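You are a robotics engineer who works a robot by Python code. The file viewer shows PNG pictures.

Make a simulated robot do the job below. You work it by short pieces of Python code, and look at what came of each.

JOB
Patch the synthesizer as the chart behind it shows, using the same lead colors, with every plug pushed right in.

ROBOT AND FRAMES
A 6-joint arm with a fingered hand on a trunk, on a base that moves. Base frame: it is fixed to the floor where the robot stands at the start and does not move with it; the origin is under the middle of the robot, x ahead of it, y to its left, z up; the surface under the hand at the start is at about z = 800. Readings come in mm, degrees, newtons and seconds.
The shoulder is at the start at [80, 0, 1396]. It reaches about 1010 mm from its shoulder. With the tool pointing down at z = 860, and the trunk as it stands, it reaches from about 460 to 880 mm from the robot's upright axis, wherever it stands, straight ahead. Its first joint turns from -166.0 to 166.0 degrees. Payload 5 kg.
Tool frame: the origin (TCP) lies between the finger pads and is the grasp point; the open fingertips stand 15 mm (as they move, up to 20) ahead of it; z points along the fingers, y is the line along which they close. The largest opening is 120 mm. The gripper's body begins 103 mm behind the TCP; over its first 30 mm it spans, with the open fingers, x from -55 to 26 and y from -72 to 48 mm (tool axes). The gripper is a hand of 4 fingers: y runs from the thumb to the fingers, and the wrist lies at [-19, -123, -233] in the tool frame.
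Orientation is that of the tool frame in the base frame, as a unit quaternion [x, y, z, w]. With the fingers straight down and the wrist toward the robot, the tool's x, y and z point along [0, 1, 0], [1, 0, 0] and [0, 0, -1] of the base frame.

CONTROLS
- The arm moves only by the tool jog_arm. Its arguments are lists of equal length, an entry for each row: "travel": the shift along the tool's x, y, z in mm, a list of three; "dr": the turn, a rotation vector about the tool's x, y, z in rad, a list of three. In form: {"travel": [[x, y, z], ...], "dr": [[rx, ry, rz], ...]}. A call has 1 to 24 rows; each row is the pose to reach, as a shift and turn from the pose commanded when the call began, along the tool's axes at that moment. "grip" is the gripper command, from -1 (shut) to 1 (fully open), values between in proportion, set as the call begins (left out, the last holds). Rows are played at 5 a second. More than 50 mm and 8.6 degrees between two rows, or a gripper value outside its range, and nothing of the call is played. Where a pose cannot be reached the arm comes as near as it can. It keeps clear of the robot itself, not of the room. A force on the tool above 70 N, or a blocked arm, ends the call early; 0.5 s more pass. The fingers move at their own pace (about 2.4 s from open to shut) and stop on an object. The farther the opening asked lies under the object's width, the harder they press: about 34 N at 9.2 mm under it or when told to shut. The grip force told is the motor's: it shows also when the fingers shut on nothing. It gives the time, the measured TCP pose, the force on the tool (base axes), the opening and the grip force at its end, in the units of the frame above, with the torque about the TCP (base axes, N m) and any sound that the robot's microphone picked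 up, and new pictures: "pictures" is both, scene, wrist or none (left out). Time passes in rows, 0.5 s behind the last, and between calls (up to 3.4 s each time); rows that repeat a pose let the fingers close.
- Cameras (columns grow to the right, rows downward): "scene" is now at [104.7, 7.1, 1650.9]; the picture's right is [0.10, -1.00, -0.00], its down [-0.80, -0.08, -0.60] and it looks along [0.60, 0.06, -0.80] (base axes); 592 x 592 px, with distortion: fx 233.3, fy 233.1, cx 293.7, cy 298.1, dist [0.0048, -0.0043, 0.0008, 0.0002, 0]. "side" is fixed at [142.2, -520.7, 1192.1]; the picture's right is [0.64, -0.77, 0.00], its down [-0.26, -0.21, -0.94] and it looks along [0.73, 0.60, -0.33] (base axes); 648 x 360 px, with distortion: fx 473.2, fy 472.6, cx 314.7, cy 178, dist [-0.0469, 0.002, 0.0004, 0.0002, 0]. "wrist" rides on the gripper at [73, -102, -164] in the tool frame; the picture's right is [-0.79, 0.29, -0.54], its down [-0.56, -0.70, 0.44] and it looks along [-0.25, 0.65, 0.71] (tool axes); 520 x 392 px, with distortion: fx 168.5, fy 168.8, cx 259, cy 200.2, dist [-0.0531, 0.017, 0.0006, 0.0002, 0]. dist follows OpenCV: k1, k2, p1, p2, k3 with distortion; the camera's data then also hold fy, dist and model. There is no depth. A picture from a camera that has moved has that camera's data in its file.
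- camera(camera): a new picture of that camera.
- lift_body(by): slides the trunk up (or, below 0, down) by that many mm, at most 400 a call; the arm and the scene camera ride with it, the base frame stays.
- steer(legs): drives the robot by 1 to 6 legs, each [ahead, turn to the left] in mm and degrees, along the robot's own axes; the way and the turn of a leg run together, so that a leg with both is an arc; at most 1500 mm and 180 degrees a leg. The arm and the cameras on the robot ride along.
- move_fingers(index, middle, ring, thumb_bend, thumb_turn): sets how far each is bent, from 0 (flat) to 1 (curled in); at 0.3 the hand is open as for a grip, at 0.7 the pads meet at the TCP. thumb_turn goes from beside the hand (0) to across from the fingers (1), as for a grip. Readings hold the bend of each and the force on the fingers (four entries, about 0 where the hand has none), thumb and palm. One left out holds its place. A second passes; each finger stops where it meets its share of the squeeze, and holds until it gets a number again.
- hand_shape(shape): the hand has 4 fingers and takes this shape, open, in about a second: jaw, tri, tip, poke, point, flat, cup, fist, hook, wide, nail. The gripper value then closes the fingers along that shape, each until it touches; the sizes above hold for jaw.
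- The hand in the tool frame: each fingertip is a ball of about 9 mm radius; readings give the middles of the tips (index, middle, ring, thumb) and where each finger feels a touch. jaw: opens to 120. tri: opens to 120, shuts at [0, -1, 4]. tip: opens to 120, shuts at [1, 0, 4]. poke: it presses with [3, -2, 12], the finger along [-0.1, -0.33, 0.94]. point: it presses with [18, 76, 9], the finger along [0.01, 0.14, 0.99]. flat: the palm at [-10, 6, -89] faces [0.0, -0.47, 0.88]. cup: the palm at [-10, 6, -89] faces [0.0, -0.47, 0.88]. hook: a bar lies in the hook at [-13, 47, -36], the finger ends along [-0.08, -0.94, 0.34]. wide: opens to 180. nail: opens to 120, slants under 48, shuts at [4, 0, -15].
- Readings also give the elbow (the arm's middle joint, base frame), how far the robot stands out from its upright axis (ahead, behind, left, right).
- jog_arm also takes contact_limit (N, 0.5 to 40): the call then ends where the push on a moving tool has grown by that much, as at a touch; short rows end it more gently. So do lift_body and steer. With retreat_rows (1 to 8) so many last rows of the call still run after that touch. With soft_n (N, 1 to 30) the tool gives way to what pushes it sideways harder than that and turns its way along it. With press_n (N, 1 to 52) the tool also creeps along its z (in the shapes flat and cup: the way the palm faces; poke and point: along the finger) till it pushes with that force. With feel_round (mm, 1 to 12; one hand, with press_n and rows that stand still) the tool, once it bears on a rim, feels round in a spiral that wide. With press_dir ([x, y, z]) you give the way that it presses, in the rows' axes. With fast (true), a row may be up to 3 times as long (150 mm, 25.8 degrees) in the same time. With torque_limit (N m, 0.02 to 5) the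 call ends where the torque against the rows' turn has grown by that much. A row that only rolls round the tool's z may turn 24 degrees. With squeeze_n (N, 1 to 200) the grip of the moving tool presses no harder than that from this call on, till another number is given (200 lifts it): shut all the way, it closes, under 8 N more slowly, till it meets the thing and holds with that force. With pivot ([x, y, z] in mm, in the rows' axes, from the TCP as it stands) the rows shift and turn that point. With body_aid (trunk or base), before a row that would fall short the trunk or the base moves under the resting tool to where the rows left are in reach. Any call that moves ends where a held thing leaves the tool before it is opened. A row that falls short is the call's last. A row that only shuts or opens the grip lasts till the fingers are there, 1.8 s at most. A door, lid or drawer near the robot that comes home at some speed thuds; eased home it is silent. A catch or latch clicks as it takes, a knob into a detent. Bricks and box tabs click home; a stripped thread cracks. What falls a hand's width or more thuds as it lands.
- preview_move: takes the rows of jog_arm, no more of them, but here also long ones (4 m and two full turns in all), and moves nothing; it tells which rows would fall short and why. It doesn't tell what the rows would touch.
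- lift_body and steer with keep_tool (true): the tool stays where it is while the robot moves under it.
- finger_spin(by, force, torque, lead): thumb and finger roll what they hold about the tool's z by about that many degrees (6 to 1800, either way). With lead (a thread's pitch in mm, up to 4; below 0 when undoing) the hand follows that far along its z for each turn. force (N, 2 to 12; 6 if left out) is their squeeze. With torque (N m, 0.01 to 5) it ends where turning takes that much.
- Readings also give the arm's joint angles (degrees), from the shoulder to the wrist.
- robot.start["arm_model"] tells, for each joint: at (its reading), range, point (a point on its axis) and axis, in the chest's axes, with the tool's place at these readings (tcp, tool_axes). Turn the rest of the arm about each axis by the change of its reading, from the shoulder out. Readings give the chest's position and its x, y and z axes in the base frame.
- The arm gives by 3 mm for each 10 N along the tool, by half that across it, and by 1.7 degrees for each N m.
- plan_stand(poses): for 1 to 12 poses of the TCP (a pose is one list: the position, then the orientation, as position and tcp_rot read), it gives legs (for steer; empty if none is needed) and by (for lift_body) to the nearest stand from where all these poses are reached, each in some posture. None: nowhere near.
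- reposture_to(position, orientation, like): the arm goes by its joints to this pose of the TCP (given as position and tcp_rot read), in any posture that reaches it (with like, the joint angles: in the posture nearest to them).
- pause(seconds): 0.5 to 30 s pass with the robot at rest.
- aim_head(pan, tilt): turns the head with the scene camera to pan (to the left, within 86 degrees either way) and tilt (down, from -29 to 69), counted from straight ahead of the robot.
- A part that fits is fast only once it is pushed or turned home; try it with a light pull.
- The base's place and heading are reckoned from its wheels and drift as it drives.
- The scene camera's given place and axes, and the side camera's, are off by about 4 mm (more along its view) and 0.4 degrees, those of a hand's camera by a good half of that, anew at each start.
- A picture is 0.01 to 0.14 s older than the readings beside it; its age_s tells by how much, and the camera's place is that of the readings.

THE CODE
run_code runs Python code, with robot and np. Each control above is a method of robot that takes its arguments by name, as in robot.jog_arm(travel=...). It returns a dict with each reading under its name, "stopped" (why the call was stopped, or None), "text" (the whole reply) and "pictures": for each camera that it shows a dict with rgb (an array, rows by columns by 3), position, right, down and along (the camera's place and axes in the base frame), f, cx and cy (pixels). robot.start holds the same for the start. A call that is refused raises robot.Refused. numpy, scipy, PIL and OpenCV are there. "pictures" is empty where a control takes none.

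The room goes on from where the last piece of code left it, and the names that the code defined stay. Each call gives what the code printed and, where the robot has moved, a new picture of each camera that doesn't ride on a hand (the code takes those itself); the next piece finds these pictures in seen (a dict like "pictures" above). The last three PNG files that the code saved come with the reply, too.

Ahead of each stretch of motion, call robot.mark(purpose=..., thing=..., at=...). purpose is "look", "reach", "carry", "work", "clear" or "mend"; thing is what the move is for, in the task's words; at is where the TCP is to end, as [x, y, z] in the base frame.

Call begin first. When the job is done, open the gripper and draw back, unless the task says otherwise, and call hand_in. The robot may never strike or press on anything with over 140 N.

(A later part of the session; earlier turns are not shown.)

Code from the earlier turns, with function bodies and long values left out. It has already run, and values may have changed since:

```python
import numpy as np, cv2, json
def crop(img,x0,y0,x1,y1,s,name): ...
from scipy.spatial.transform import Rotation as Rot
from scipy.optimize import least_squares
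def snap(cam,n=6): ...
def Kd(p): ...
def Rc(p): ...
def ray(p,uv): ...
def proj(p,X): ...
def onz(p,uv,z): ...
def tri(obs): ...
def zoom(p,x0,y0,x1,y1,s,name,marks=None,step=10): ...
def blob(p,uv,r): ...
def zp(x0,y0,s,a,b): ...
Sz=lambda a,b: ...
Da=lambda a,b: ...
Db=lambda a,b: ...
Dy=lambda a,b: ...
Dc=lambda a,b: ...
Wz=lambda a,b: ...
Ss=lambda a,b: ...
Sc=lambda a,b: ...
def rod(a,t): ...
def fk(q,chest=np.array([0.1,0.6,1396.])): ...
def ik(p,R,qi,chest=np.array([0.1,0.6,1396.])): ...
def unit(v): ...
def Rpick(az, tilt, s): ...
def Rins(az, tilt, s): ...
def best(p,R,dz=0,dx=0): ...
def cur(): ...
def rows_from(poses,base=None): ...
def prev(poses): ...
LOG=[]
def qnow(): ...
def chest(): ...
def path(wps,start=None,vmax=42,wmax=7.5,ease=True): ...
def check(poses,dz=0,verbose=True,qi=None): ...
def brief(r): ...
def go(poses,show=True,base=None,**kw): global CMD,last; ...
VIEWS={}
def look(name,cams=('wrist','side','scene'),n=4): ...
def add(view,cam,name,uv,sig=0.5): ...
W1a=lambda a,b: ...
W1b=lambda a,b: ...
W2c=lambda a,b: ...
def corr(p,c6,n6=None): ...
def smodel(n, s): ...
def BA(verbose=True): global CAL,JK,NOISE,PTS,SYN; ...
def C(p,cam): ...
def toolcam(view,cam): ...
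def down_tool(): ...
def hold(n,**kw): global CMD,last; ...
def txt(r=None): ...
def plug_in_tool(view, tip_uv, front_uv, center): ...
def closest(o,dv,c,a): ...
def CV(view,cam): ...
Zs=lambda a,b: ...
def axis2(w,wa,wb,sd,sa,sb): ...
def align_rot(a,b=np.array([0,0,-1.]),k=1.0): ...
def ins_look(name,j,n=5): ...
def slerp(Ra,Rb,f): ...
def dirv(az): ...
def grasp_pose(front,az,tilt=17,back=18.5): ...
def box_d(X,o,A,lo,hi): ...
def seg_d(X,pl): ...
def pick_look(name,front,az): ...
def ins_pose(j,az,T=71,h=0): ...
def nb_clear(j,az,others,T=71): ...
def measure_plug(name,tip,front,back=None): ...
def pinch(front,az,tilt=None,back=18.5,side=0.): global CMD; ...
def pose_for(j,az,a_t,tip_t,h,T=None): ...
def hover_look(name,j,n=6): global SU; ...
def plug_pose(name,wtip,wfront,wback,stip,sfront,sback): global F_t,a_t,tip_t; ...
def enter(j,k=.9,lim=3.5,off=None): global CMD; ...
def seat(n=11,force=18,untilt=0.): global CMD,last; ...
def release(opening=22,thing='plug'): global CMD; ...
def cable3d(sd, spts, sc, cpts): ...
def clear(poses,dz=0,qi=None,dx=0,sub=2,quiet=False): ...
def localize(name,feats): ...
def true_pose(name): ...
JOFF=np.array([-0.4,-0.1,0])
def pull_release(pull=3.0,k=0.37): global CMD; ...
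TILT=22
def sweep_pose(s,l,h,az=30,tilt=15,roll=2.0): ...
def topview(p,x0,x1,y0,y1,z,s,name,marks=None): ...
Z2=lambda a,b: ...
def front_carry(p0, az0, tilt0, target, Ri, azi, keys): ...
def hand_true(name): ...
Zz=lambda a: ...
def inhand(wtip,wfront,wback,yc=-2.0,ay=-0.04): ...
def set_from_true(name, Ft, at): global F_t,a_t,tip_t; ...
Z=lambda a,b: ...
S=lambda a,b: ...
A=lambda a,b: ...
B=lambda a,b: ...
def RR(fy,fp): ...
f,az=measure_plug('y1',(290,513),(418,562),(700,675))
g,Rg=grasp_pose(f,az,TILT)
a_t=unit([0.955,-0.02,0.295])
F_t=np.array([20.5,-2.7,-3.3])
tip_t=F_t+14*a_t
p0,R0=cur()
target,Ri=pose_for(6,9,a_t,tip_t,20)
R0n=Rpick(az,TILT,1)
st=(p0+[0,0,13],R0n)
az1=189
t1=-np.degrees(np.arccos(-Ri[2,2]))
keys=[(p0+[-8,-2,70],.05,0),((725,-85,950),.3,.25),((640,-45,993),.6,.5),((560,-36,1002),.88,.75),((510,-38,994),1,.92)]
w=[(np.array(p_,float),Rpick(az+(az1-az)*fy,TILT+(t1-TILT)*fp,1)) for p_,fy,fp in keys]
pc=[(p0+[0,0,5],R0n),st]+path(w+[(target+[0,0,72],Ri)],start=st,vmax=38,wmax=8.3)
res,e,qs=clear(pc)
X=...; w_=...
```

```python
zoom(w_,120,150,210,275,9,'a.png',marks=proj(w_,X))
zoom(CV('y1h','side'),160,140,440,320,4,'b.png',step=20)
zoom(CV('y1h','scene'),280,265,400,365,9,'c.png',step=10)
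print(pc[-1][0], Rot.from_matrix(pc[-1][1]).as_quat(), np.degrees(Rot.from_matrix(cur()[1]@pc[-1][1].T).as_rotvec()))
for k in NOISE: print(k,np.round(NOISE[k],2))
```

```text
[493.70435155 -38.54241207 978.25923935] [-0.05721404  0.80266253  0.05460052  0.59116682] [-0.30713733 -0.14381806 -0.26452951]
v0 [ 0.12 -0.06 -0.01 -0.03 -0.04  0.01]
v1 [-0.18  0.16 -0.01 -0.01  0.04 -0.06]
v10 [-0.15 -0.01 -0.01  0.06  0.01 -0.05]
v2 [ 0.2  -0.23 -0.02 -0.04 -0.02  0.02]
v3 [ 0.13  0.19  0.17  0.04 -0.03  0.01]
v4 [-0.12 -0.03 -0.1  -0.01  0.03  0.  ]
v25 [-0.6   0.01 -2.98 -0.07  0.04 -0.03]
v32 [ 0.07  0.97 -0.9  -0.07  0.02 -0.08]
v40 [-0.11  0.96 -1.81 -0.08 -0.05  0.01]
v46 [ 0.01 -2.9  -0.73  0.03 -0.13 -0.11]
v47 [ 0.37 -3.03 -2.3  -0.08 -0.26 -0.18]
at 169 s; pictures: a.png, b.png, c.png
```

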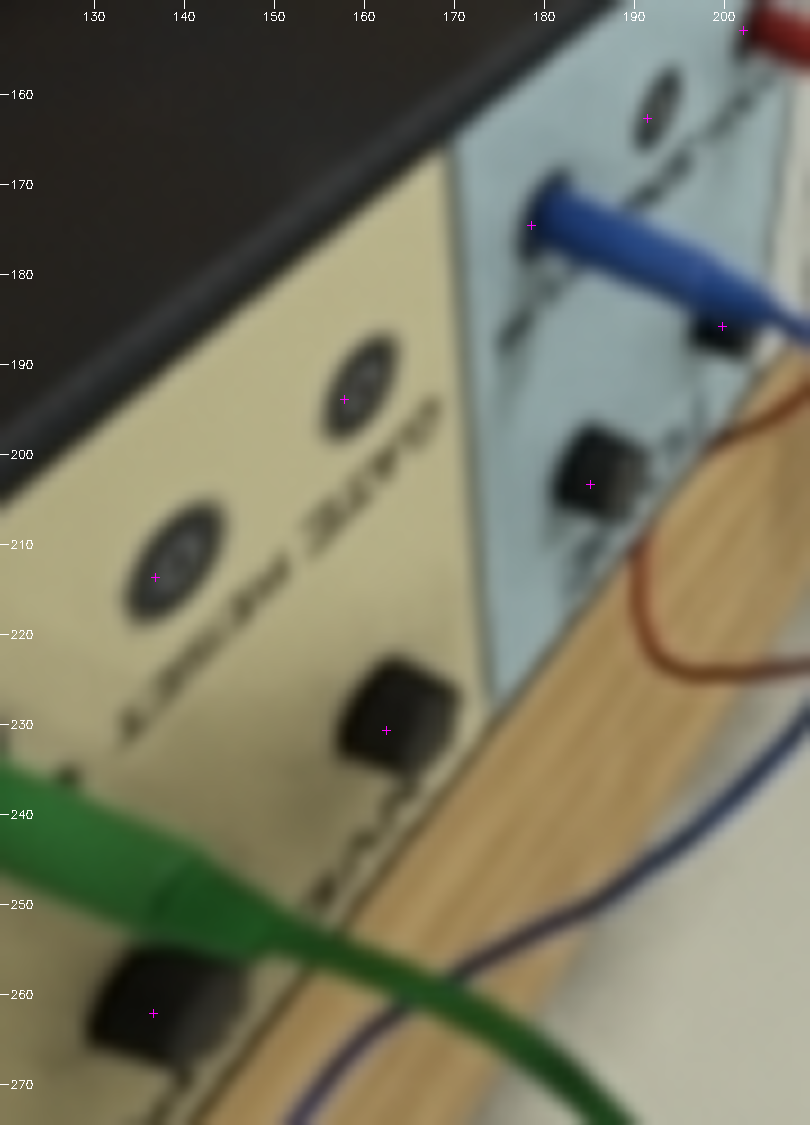

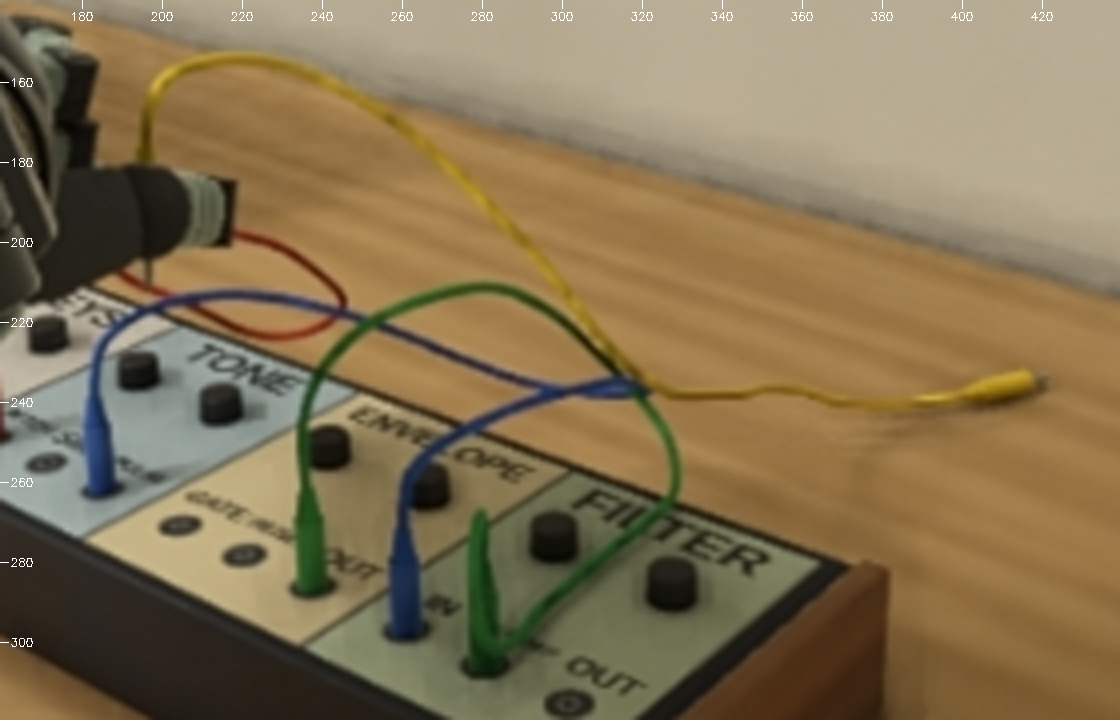

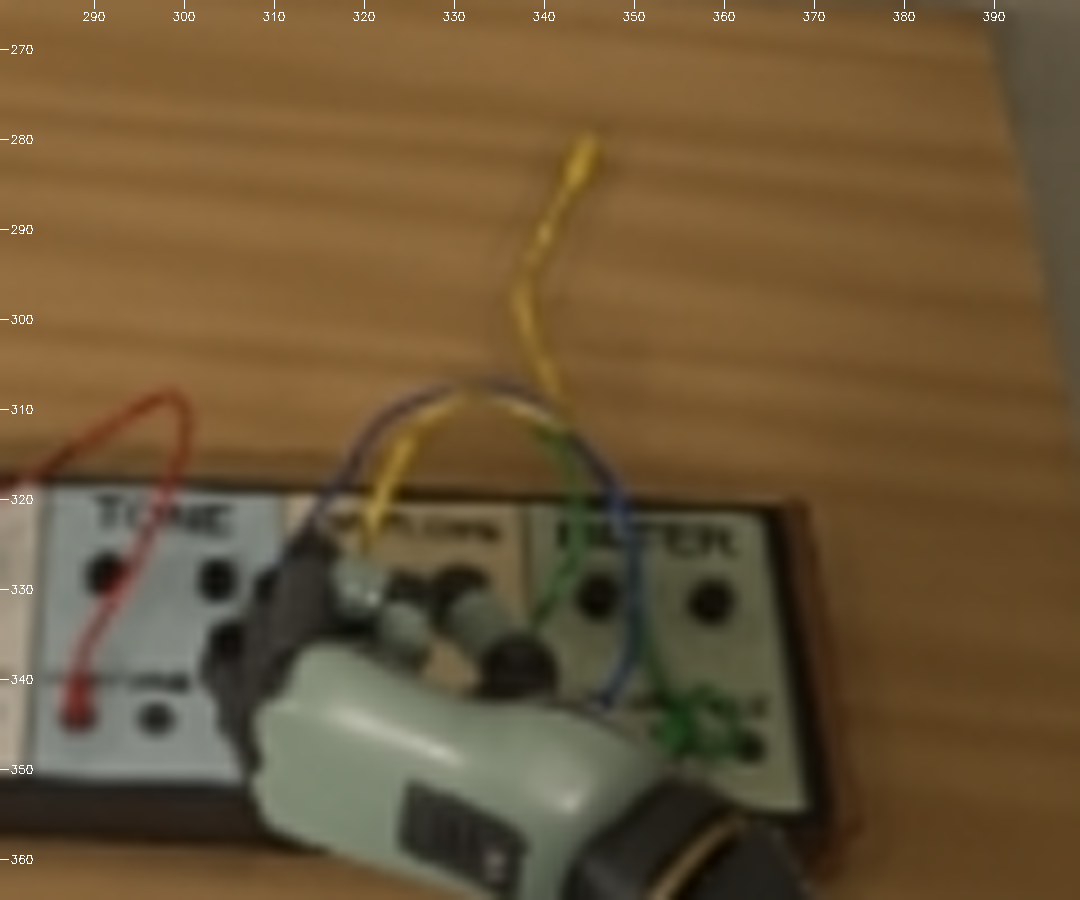

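```python
Z9=lambda a,b:zp(120,150,9,a,b)
localize('y1h',[('J4',Z9(658,110)),('J6',Z9(361,386)),('J7',Z9(176,564)),('K3',Z9(601,473)),('K4',Z9(399,715)),('K5',Z9(168,998))])
Ft,at=inhand((292,330),(436,403),(810,588),yc=-1.6,ay=0.0); print(Ft.round(1),at.round(3),'tilt',np.degrees(np.arctan2(at[0],at[2])))
F,a=set_from_true('y1h',Ft,at); print(F.round(1),a.round(3))
sd=CV('y1h','side')
zoom(sd,175,160,225,220,15,'a.png',marks=proj(sd,[F+14*a,F,F-28*a,F-40*a]))
```

```text
hand offset [ 0.41 -1.64 -0.75 -0.07 -0.06 -0.14] res px [ 0.1 -0.1 -0.1  0.1 -0.2 -0.2 -0.   0.1  0.   0.3  0.2 -0.1]
[20.3 -1.6 -4.5] [0.981 0.    0.196] tilt 78.68428545032602
[482.7 -41.  956.9] [-0.103 -0.001 -0.995]
at 169 s; pictures: a.png
```

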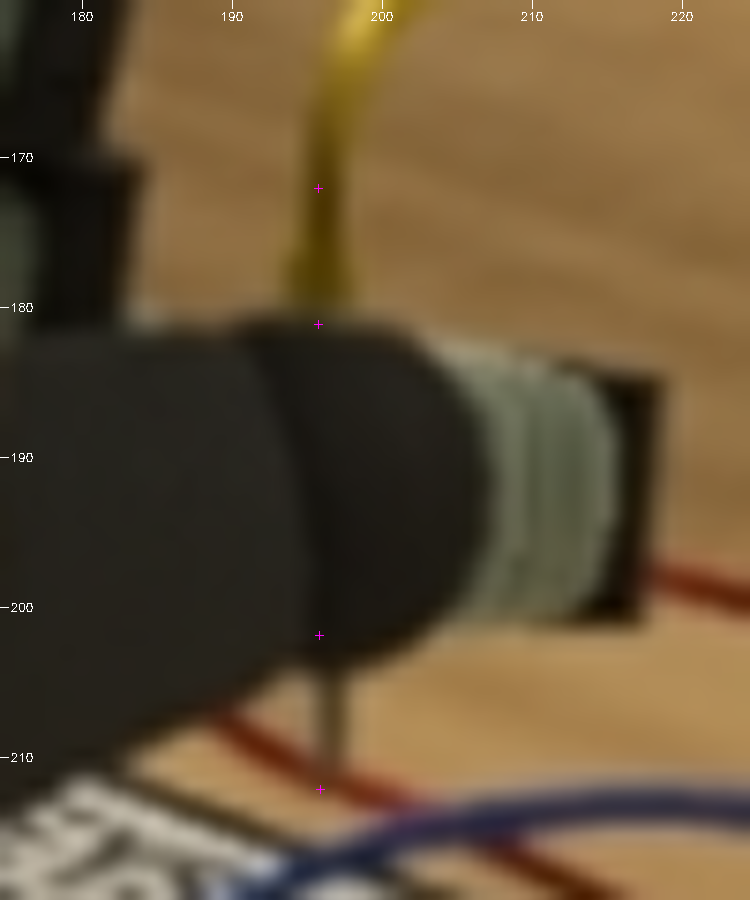

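```python
p,R=cur()
for k_ in (0.5,0.75,1.0):
    Rn=align_rot(R@a_t,k=k_)@R
    t_=JK[6]-Rn@tip_t
    for dz in (-40,-60):
        print('k',k_,'dz',dz,'tilt',np.degrees(np.arccos(-Rn[2,2])).round(1),t_.round(1)); clear([(t_+[0,0,14],Rn),(t_-[0,0,15],Rn)],dz=dz)
print(JOFF)
```

```text
k 0.5 dz -40 tilt 75.9 [495.9 -36.1 887.8]
ik err 0.0 q min [  42.  -13.  109.   79.  -90. -165.] q max [  42.  -13.  113.   79.  -89. -160.] end [  42.  -13.  109.   79.  -89. -165.]
{'chart': (285.9, 'iPIP', 1), 'strut': (316.9, 'iPIP', 1), 'synth': (8.9, 'itip', 1), 'knobs': (49.3, 'ttip', 1), 'table': (19.9, 'camb', 1), 'wall': (494.6, 'tIP', 0), 'red': (51.8, 'iPIP', 0), 'green': (10.5, 'tIP', 1), 'blue': (4.5, 'iDIP', 1)}
k 0.5 dz -60 tilt 75.9 [495.9 -36.1 887.8]
ik err 0.0 q min [  42.  -13.  112.   79.  -91. -162.] q max [  42.  -12.  117.   79.  -90. -157.] end [  42.  -13.  112.   79.  -90. -162.]
{'chart': (285.9, 'iPIP', 1), 'strut': (316.9, 'iPIP', 1), 'synth': (8.9, 'itip', 1), 'knobs': (49.3, 'ttip', 1), 'table': (19.9, 'camb', 1), 'wall': (494.6, 'tIP', 0), 'red': (51.8, 'iPIP', 0), 'green': (10.5, 'tIP', 1), 'blue': (4.5, 'iDIP', 1)}
k 0.75 dz -40 tilt 77.3 [495.  -36.1 888.1]
ik err 0.0 q min [  42.  -13.  108.   80.  -90. -167.] q max [  42.  -13.  113.   80.  -89. -162.] end [  42.  -13.  108.   80.  -89. -167.]
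{'chart': (285.9, 'iPIP', 1), 'strut': (317.0, 'iPIP', 0), 'synth': (8.5, 'iDIP', 1), 'knobs': (50.2, 'ttip', 1), 'table': (15.7, 'camb', 1), 'wall': (495.6, 'tIP', 1), 'red': (52.5, 'iPIP', 0), 'green': (10.7, 'tIP', 1), 'blue': (5.3, 'iDIP', 1)}
k 0.75 dz -60 tilt 77.3 [495.  -36.1 888.1]
ik err 0.0 q min [  42.  -13.  111.   80.  -91. -164.] q max [  42.  -13.  116.   80.  -90. -159.] end [  42.  -13.  111.   80.  -90. -164.]
{'chart': (285.9, 'iPIP', 1), 'strut': (317.0, 'iPIP', 0), 'synth': (8.5, 'iDIP', 1), 'knobs': (50.2, 'ttip', 1), 'table': (15.7, 'camb', 1), 'wall': (495.6, 'tIP', 1), 'red': (52.5, 'iPIP', 0), 'green': (10.7, 'tIP', 1), 'blue': (5.3, 'iDIP', 1)}
k 1.0 dz -40 tilt 78.8 [494.1 -36.1 888.3]
ik err 0.0 q min [  42.  -13.  107.   81.  -90. -169.] q max [  42.  -13.  112.   81.  -89. -164.] end [  42.  -13.  107.   81.  -89. -169.]
{'chart': (286.0, 'iPIP', 1), 'strut': (317.2, 'iPIP', 1), 'synth': (8.0, 'iDIP', 1), 'knobs': (51.0, 'ttip', 1), 'table': (11.6, 'camb', 1), 'wall': (496.6, 'tIP', 1), 'red': (53.1, 'iPIP', 0), 'green': (11.0, 'tIP', 1), 'blue': (6.1, 'iDIP', 1)}
k 1.0 dz -60 tilt 78.8 [494.1 -36.1 888.3]
ik err 0.0 q min [  42.  -13.  111.   81.  -91. -166.] q max [  42.  -13.  115.   81.  -90. -161.] end [  42.  -13.  111.   81.  -90. -166.]
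{'chart': (286.0, 'iPIP', 1), 'strut': (317.2, 'iPIP', 1), 'synth': (8.0, 'iDIP', 1), 'knobs': (51.0, 'ttip', 1), 'table': (11.6, 'camb', 1), 'wall': (496.6, 'tIP', 1), 'red': (53.1, 'iPIP', 0), 'green': (11.0, 'tIP', 1), 'blue': (6.1, 'iDIP', 1)}
[-0.4 -0.1  0. ]
at 169 s; pictures: none, as the robot has not moved
```

```python
Rn=align_rot(R@a_t,k=.7)@R; t_=JK[6]+JOFF-Rn@tip_t
print(prev([(t_+[0,0,50+14],Rn),(t_+[0,0,50],Rn),(t_+[0,0,50-16],Rn)]))
clear([(p-[0,0,z],R) for z in range(0,51,10)])
clear([(p-[0,0,50],R),(t_+[0,0,25],Rn),(t_+[0,0,14],Rn)],dz=-50)
```

```text
every row is in reach
fingertips at the last pose, as now bent (base frame): [[478.0, -32.0, 920.0], [431.0, -51.0, 948.0], [428.0, -53.0, 971.0], [479.0, -54.0, 921.0]]
ik err 0.0 q min [  41.  -13.  113.   77.  -92. -159.] q max [  41.  -12.  120.   77.  -91. -150.] end [  41.  -13.  113.   77.  -91. -159.]
{'chart': (288.5, 'iPIP', 5), 'strut': (316.1, 'iPIP', 5), 'synth': (63.5, 'itip', 5), 'knobs': (79.4, 'ttip', 5), 'table': (82.6, 'camb', 5), 'wall': (496.9, 'tIP', 5), 'red': (52.7, 'iDIP', 5), 'green': (18.2, 'tIP', 5), 'blue': (17.4, 'itip', 5)}
ik err 0.0 q min [  41.  -13.  115.   77.  -92. -160.] q max [  42.  -12.  120.   80.  -91. -150.] end [  42.  -13.  115.   80.  -91. -160.]
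{'chart': (287.5, 'iPIP', 2), 'strut': (316.1, 'iPIP', 0), 'synth': (37.6, 'iDIP', 2), 'knobs': (62.3, 'ttip', 2), 'table': (45.6, 'camb', 2), 'wall': (495.8, 'tIP', 1), 'red': (52.2, 'iPIP', 2), 'green': (11.2, 'tIP', 2), 'blue': (5.8, 'iDIP', 2)}
at 169 s; pictures: scene, side
```

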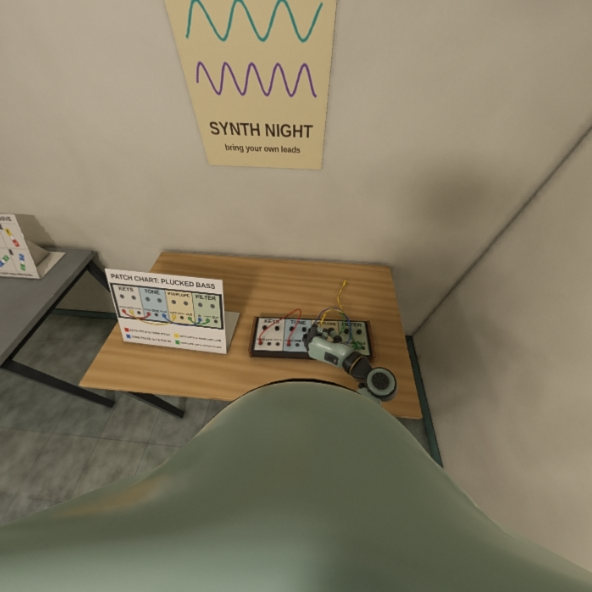

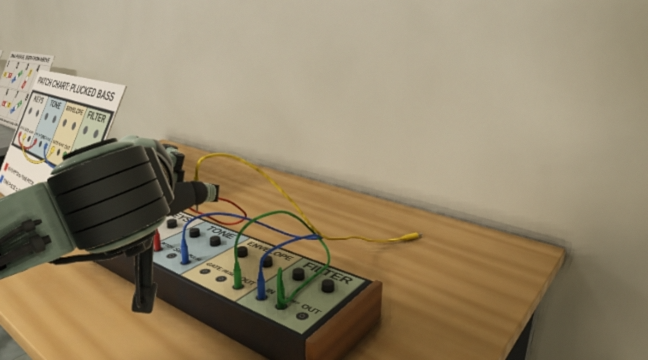

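```python
robot.mark(purpose='carry',thing='yellow lead',at=(t_+[0,0,14]).round().tolist())
last=robot.lift_body(by=-50); LOG.append(last); CMD=None; print(last['position'],last['force'],last['stopped'],last['chest position'])
V=look('y1m',cams=('wrist','side'),n=4)
p,R=cur()
go([(t_+[0,0,31],slerp(R,Rn,.5)),(t_+[0,0,19],Rn),(t_+[0,0,14],Rn)],show=False); CMD=None; txt()
hover_look('y1v',6); w_=CV('y1v','wrist')
zoom(w_,170,160,290,330,6,'b.png',marks=proj(w_,X))
wm=CV('y1m','wrist'); zoom(wm,150,160,290,330,6,'c.png',marks=proj(wm,X))
```

```text
[493.0, -36.5, 928.1] [0.7, 0.1, 0.0] None [1.0, -1.5, 1348.2]
clock: 171.5
position: [496.7, -36.7, 900.2]
tcp_rot: [-0.056, 0.78, 0.046, 0.621]
force: [0.1, -0.2, 1.1]
wrist_torque: [0.02, -0.04, -0.03]
opening: 1.6
gripper_force: 5.5
bend: [0.75, 1.0, 1.0, 0.48, 1.0]
finger forces: [4.6, 0.0, 0.0, 0.0, 4.4, 0.0]
fingertips: [[4.7, 8.4, -14.0], [-10.9, -2.9, -68.6], [-32.8, -5.6, -77.7], [3.6, -14.4, -17.1]]
touch: [[4.2, 1.4, -11.2], -, -, [2.5, -6.6, -10.8]]
joint angles: [41.8, -13.2, 0.0, 114.3, 79.6, -90.0, -160.6]
at 172 s; pictures: scene, side, a.png, b.png, c.png
```

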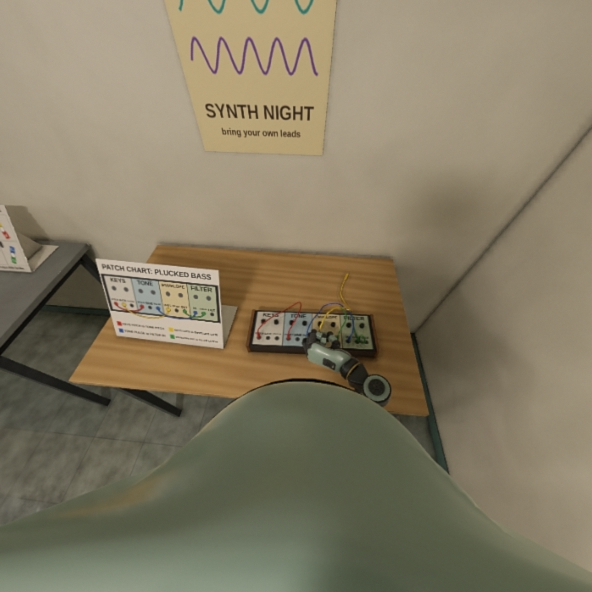

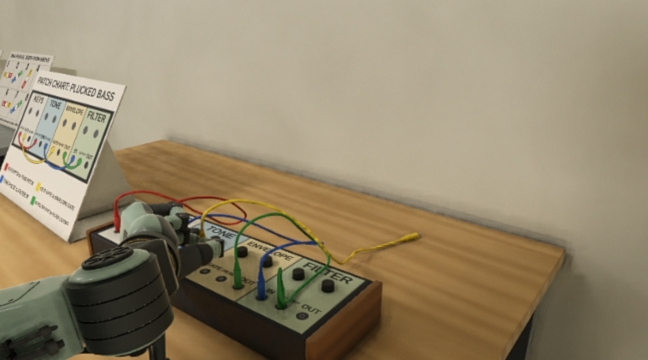

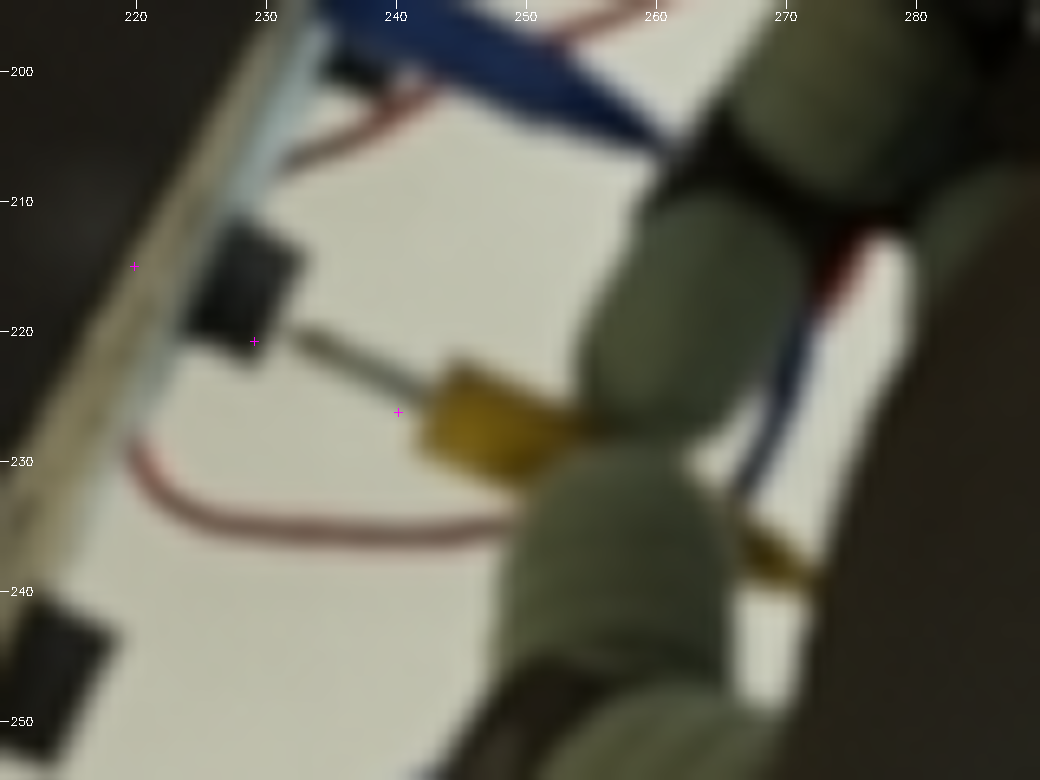

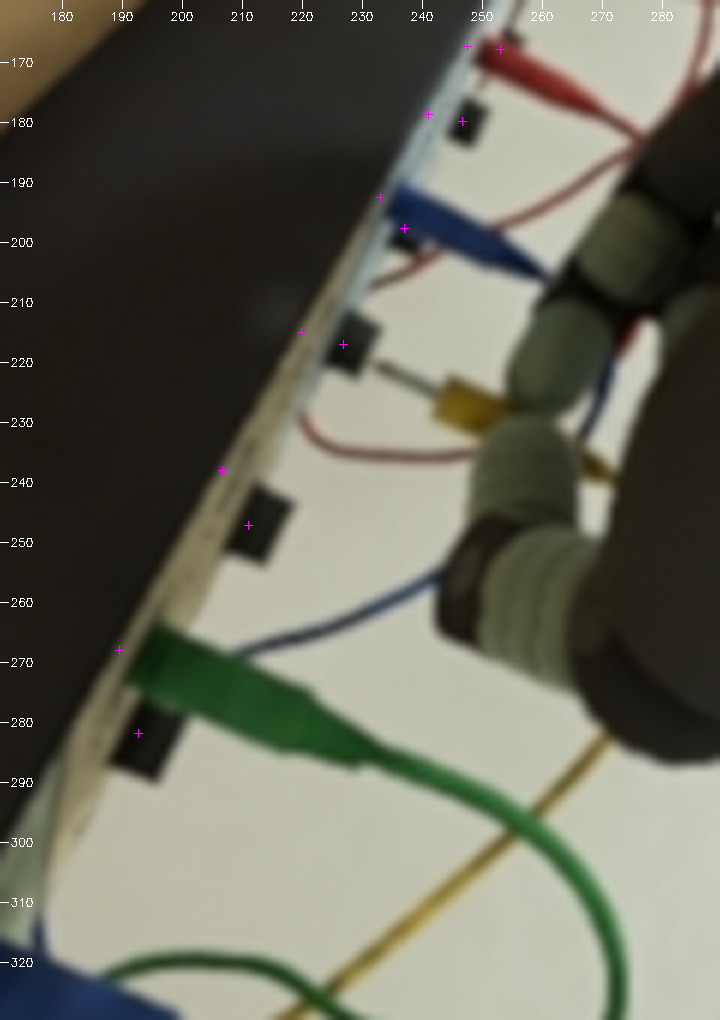

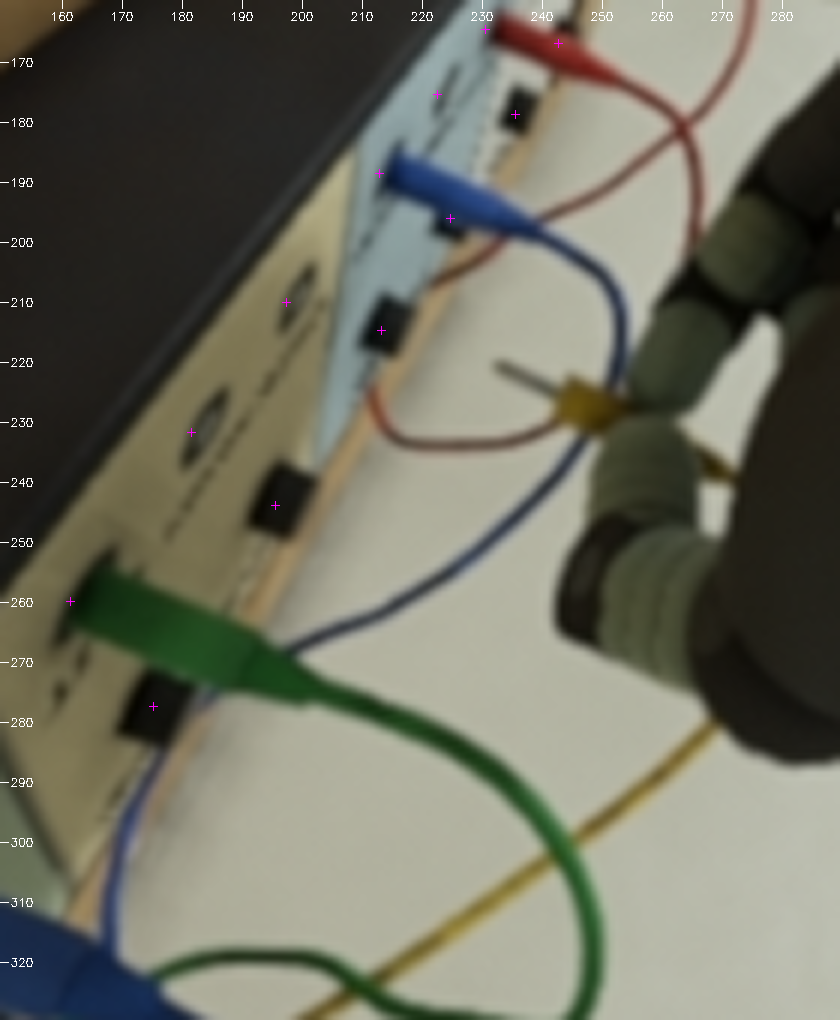

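```python
Z6=lambda a,b:zp(150,160,6,a,b)
localize('y1m',[('J4',Z6(447,91)),('J6',Z6(297,299)),('J7',Z6(204,427)),('K1',Z6(518,111)),('K3',Z6(387,325)),('K4',Z6(282,499))])
Z6=lambda a,b:zp(170,160,6,a,b)
localize('y1v',[('K1',Z6(469,122)),('K3',Z6(352,344)),('K4',Z6(258,524)),('J8',Z6(141,654)),('J5',Z6(393,198)),('J3',Z6(477,47))])
Ft,at=inhand((292,333),(436,404),(810,588),yc=-1.6,ay=0.0)
F,a=set_from_true('y1v',Ft,at); print(F.round(1),a.round(3),'tip rel',(F+14*a-JK[6]).round(1))
wc=corr(corr(VIEWS['y1v']['wrist'],CAL['wrist']),np.zeros(6),NOISE['y1v'])
mk=[JK[j]+[0,0,h] for j in (3,5,8,9,10) for h in (0,14,28,40)]+[JK[6],JK[7]]+X[12:]
zoom(wc,110,160,290,392,5,'a.png',marks=proj(wc,mk))
sd=CV('y1v','side'); zoom(sd,175,215,245,290,12,'b.png',marks=proj(sd,[JK[6],F+14*a,F,F-28*a,F-40*a]))
```

```text
hand offset [ 0.01 -1.33 -1.46  0.01 -0.09 -0.12] res px [-0.4  0.1 -0.2 -0.3 -0.1 -0.   0.3 -0.   0.2  0.2  0.2  0.2]
hand offset [ 0.39 -0.44 -2.72  0.09  0.01 -0.08] res px [ 0.  -0.1  0.2  0.1  0.3  0.3 -0.3 -0.3 -0.2  0.1  0.   0. ]
[487.8 -40.7 880. ] [-0.021  0.004 -1.   ] tip rel [ 2.2  1.5 12.4]
at 172 s; pictures: a.png, b.png
```

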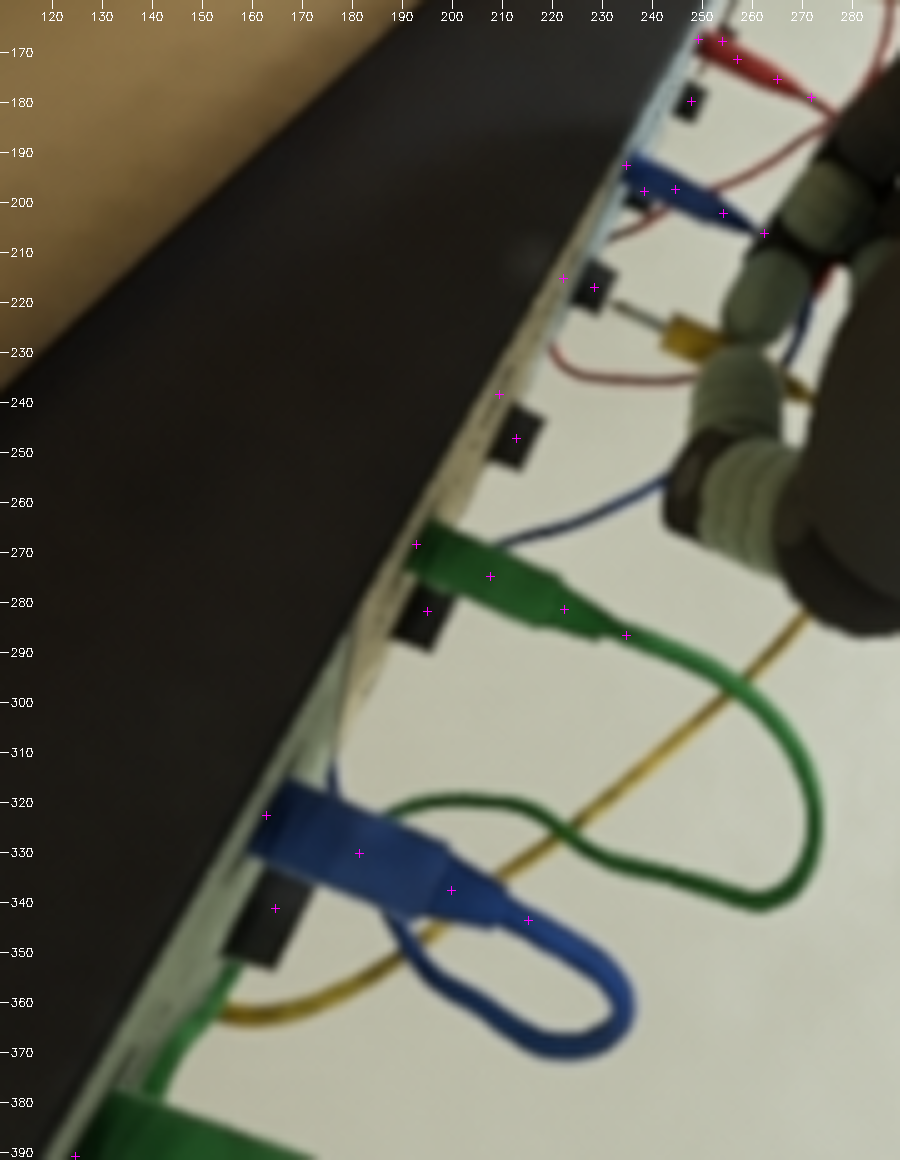

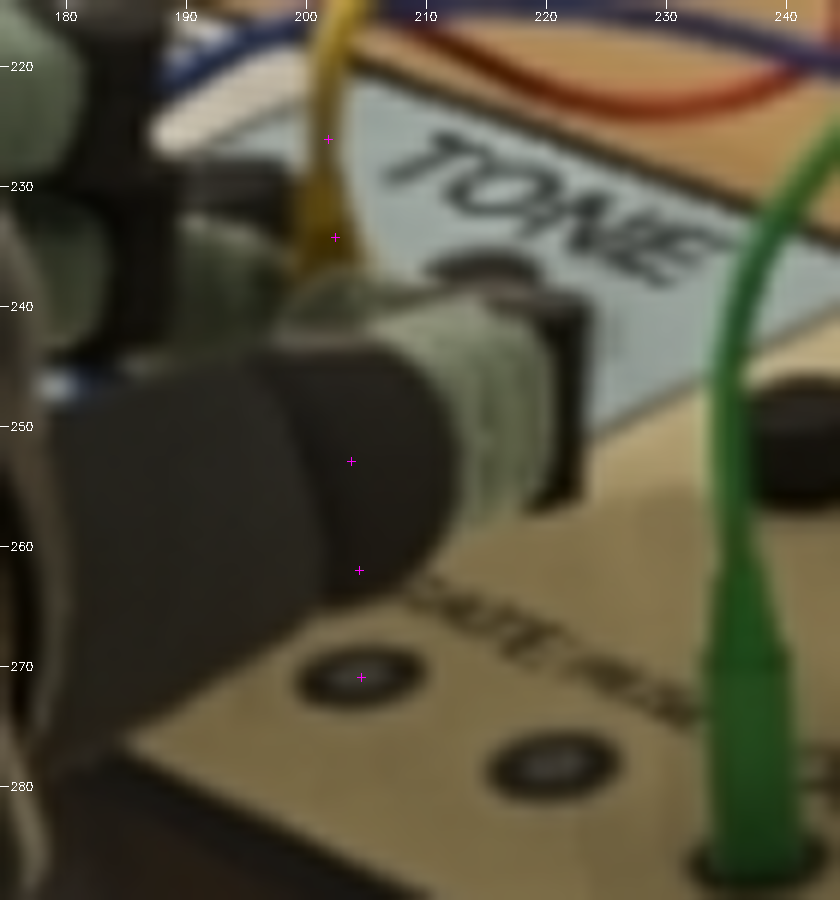

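```python
robot.mark(purpose='work',thing='yellow lead',at=(cur()[0]-[2,1.5,27]).round().tolist())
enter(6,k=0.3,off=np.zeros(3)); txt()
ins_look('y1i',6)
```

```text
camera height 16.54903114216438 tilt 77.4004703575964
clock: 174.2
position: [490.6, -37.3, 884.6]
tcp_rot: [-0.06, 0.778, 0.05, 0.624]
force: [0.0, -0.8, -0.4]
wrist_torque: [-0.01, -0.01, -0.03]
opening: 1.5
gripper_force: 9.5
shape: nail
bend: [0.75, 1.0, 1.0, 0.48, 1.0]
finger forces: [8.3, 0.1, 0.1, 0.1, 8.2, 0.0]
fingertips: [[4.7, 8.4, -14.0], [-10.9, -2.9, -68.6], [-32.8, -5.6, -77.7], [3.1, -14.0, -16.5]]
touch: [[1.0, 2.0, -8.5], -, -, [3.7, -7.1, -8.7]]
joint angles: [42.6, -13.4, 0.0, 111.3, 80.1, -90.6, -164.3]
elbow: [37.9, 38.4, 945.8]
joints allow a turn about the tool's z of: [50.0, -20.0]
trunk travel left (down, up): [-628.0, 212.0]
robot x, y, heading: [2.1, 0.3, 0.1]
stands out: [493.0, 296.0, 338.0, 338.0]
chest position: [1.0, -1.6, 1348.1]
chest axes: [[1.0, 0.0, 0.0], [0.0, 1.0, 0.0001], [0.0, -0.0001, 1.0]]
head pan, tilt: [5.6, 53.1]
stopped in row 10: the force on the tool changed by as much as was asked; the commanded pose now lies on the row's line, as far along as the tool got
tip rel jack [-3.6  0.8 -3.2] [0.0, -0.8, -0.4]
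clock: 174.2
position: [490.6, -37.3, 884.6]
tcp_rot: [-0.06, 0.778, 0.05, 0.624]
force: [0.0, -0.8, -0.4]
wrist_torque: [-0.01, -0.01, -0.03]
opening: 1.5
gripper_force: 9.5
bend: [0.75, 1.0, 1.0, 0.48, 1.0]
finger forces: [8.3, 0.1, 0.1, 0.1, 8.2, 0.0]
fingertips: [[4.7, 8.4, -14.0], [-10.9, -2.9, -68.6], [-32.8, -5.6, -77.7], [3.1, -14.0, -16.5]]
touch: [[1.0, 2.0, -8.5], -, -, [3.7, -7.1, -8.7]]
joint angles: [42.6, -13.4, 0.0, 111.3, 80.1, -90.6, -164.3]
stopped in row 10: the force on the tool changed by as much as was asked; the commanded pose now lies on the row's line, as far along as the tool got
front above panel (if not slipped) [-3.4  0.8 10.8]
at 174 s; pictures: scene, side, a.png
```

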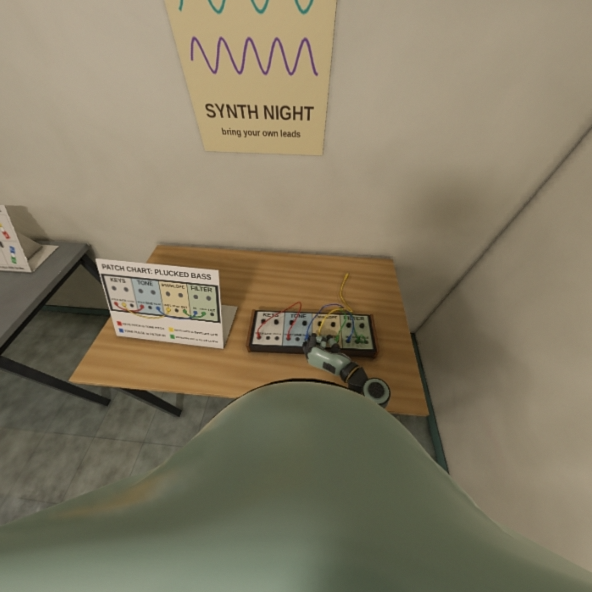

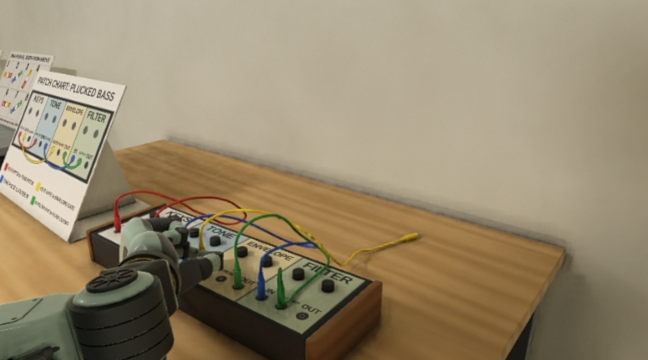

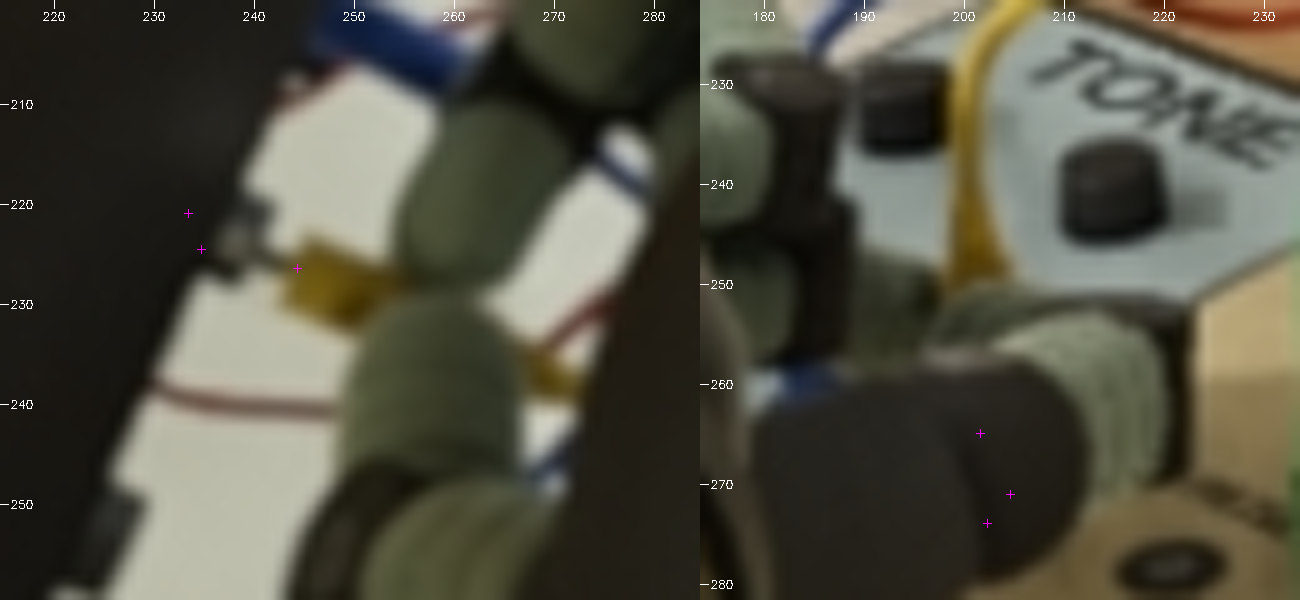

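```python
w_=CV('y1i','wrist')
mk=[JK[j]+[0,0,h] for j in (3,5,8,9,10) for h in (14,28)]+[JK[6],JK[6]+[0,0,10],JK[6]+[0,0,40]]+X[12:]
zoom(w_,150,160,290,360,6,'a.png',marks=proj(w_,mk))
zoom(w_,210,195,290,255,13,'b.png')
print(LOG[-2]['position'],LOG[-1]['position'])
```

```text
[496.7, -36.7, 900.2] [490.6, -37.3, 884.6]
at 174 s; pictures: a.png, b.png
```

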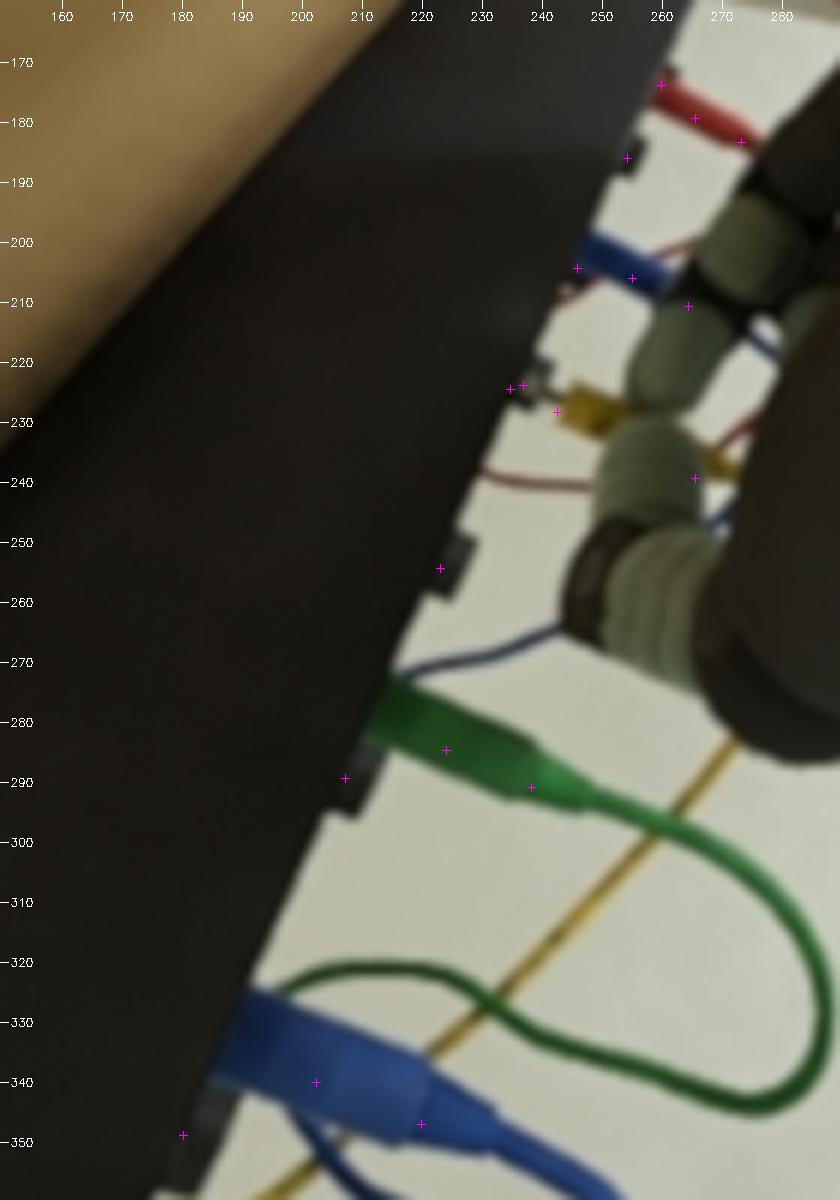

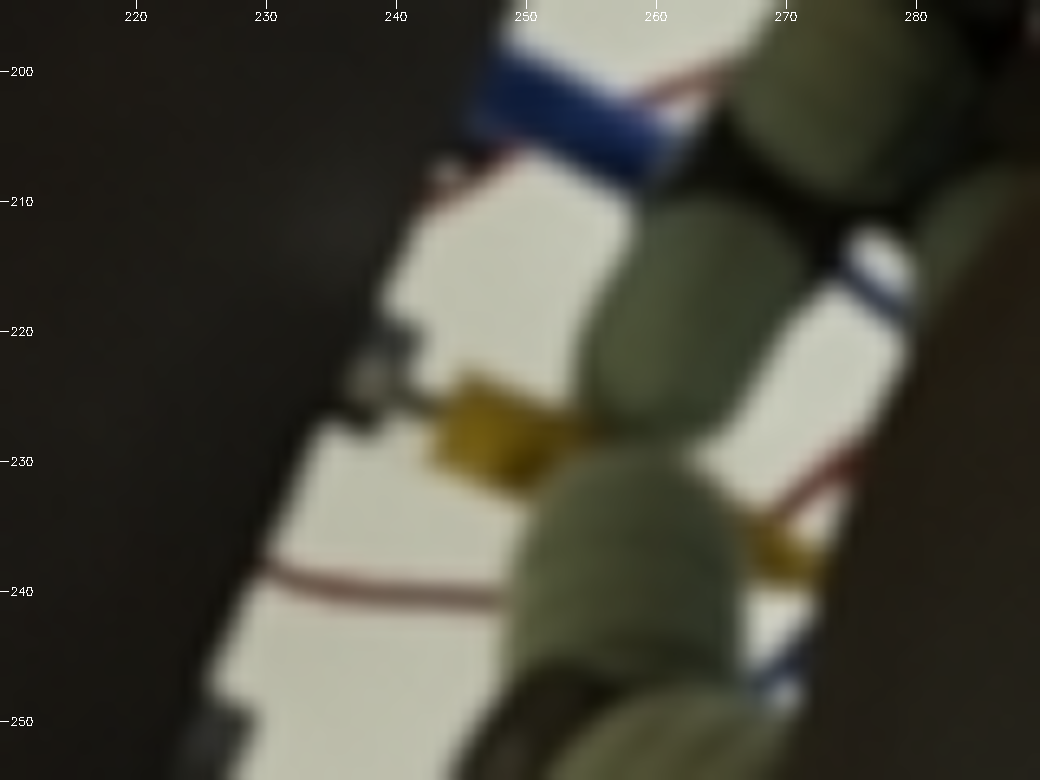

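```python
def on_axis(cam,uv,P):
    v=ray(cam,uv)[0]; o=cam['position']; t=((P-o)[:2]@v[:2])/(v[:2]@v[:2]); return o+t*v
SH9=on_axis(wc,zp(110,160,5,548,602),JK[8]); SH10=on_axis(wc,zp(110,160,5,436,882),JK[9])
KT3=on_axis(wc,zp(210,195,13,281,318),smodel('K3',SYN)); KT4=on_axis(wc,zp(170,160,6,281,535),smodel('K4',SYN))
print(SH9-JK[8],SH10-JK[9],KT3-smodel('K3',SYN),KT4-smodel('K4',SYN))
def localize_pts(name,X,U,sig=(2,2,2,.3,.3,.3)):
    p0=corr(VIEWS[name]['wrist'],CAL['wrist']); X=np.array(X,float); U=np.array(U,float)
    def f(x): return np.r_[((proj(corr(p0,np.zeros(6),x),X)-U)/0.5).ravel(),x/np.array(sig)]
    s=least_squares(f,np.zeros(6)); NOISE[name]=s.x; print('hand offset',s.x.round(2),'res px',(s.fun[:-6]*.5).round(1))
Z6=lambda a,b:zp(150,160,6,a,b)
localize_pts('y1i',[SH9,SH10,KT3,KT4],[Z6(522,772),Z6(416,1103),Z6(543,385),Z6(463,570)])
Ft,at=inhand((365,378),(446,413),(810,572),yc=-1.6,ay=0.0); print(Ft.round(1),at.round(3))
old=(a_t.copy(),F_t.copy(),tip_t.copy())
F,a=set_from_true('y1i',Ft,at); print('front rel',(F-JK[6]).round(1),a.round(3),'tip rel',(F+14*a-JK[6]).round(1),'pinch rel',(F-18*a-JK[6]).round(1))
wi=corr(corr(VIEWS['y1i']['wrist'],CAL['wrist']),np.zeros(6),NOISE['y1i'])
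zoom(wi,210,195,290,255,13,'a.png',marks=proj(wi,[JK[6]+[0,0,h] for h in (0,5,10,20,40)]))
sd=CV('y1i','side'); zoom(sd,175,215,245,290,12,'b.png',marks=proj(sd,[JK[6],F+14*a,F,F-28*a,F-40*a,JK[6]+[0,0,60]]))
```

```text
[ 1.50507498e-02 -3.92317727e-02  2.49969703e+01] [-1.89719710e-02  1.62543043e-01  2.56097517e+01] [ 0.62440281 -0.75827583  5.25886676] [-0.02171884  0.03930416  5.24601558]
hand offset [ 1.4  -0.46 -0.9   0.22 -0.08 -0.22] res px [-0.1 -0.4 -0.2  0.1 -0.   0.7  0.4 -0.1]
[18.9 -1.6 -4. ] [0.957 0.    0.291]
front rel [-0.2  0.6 10.3] [ 0.076  0.018 -0.997] tip rel [ 0.9  0.9 -3.7] pinch rel [-1.5  0.3 28.2]
at 174 s; pictures: a.png, b.png
```

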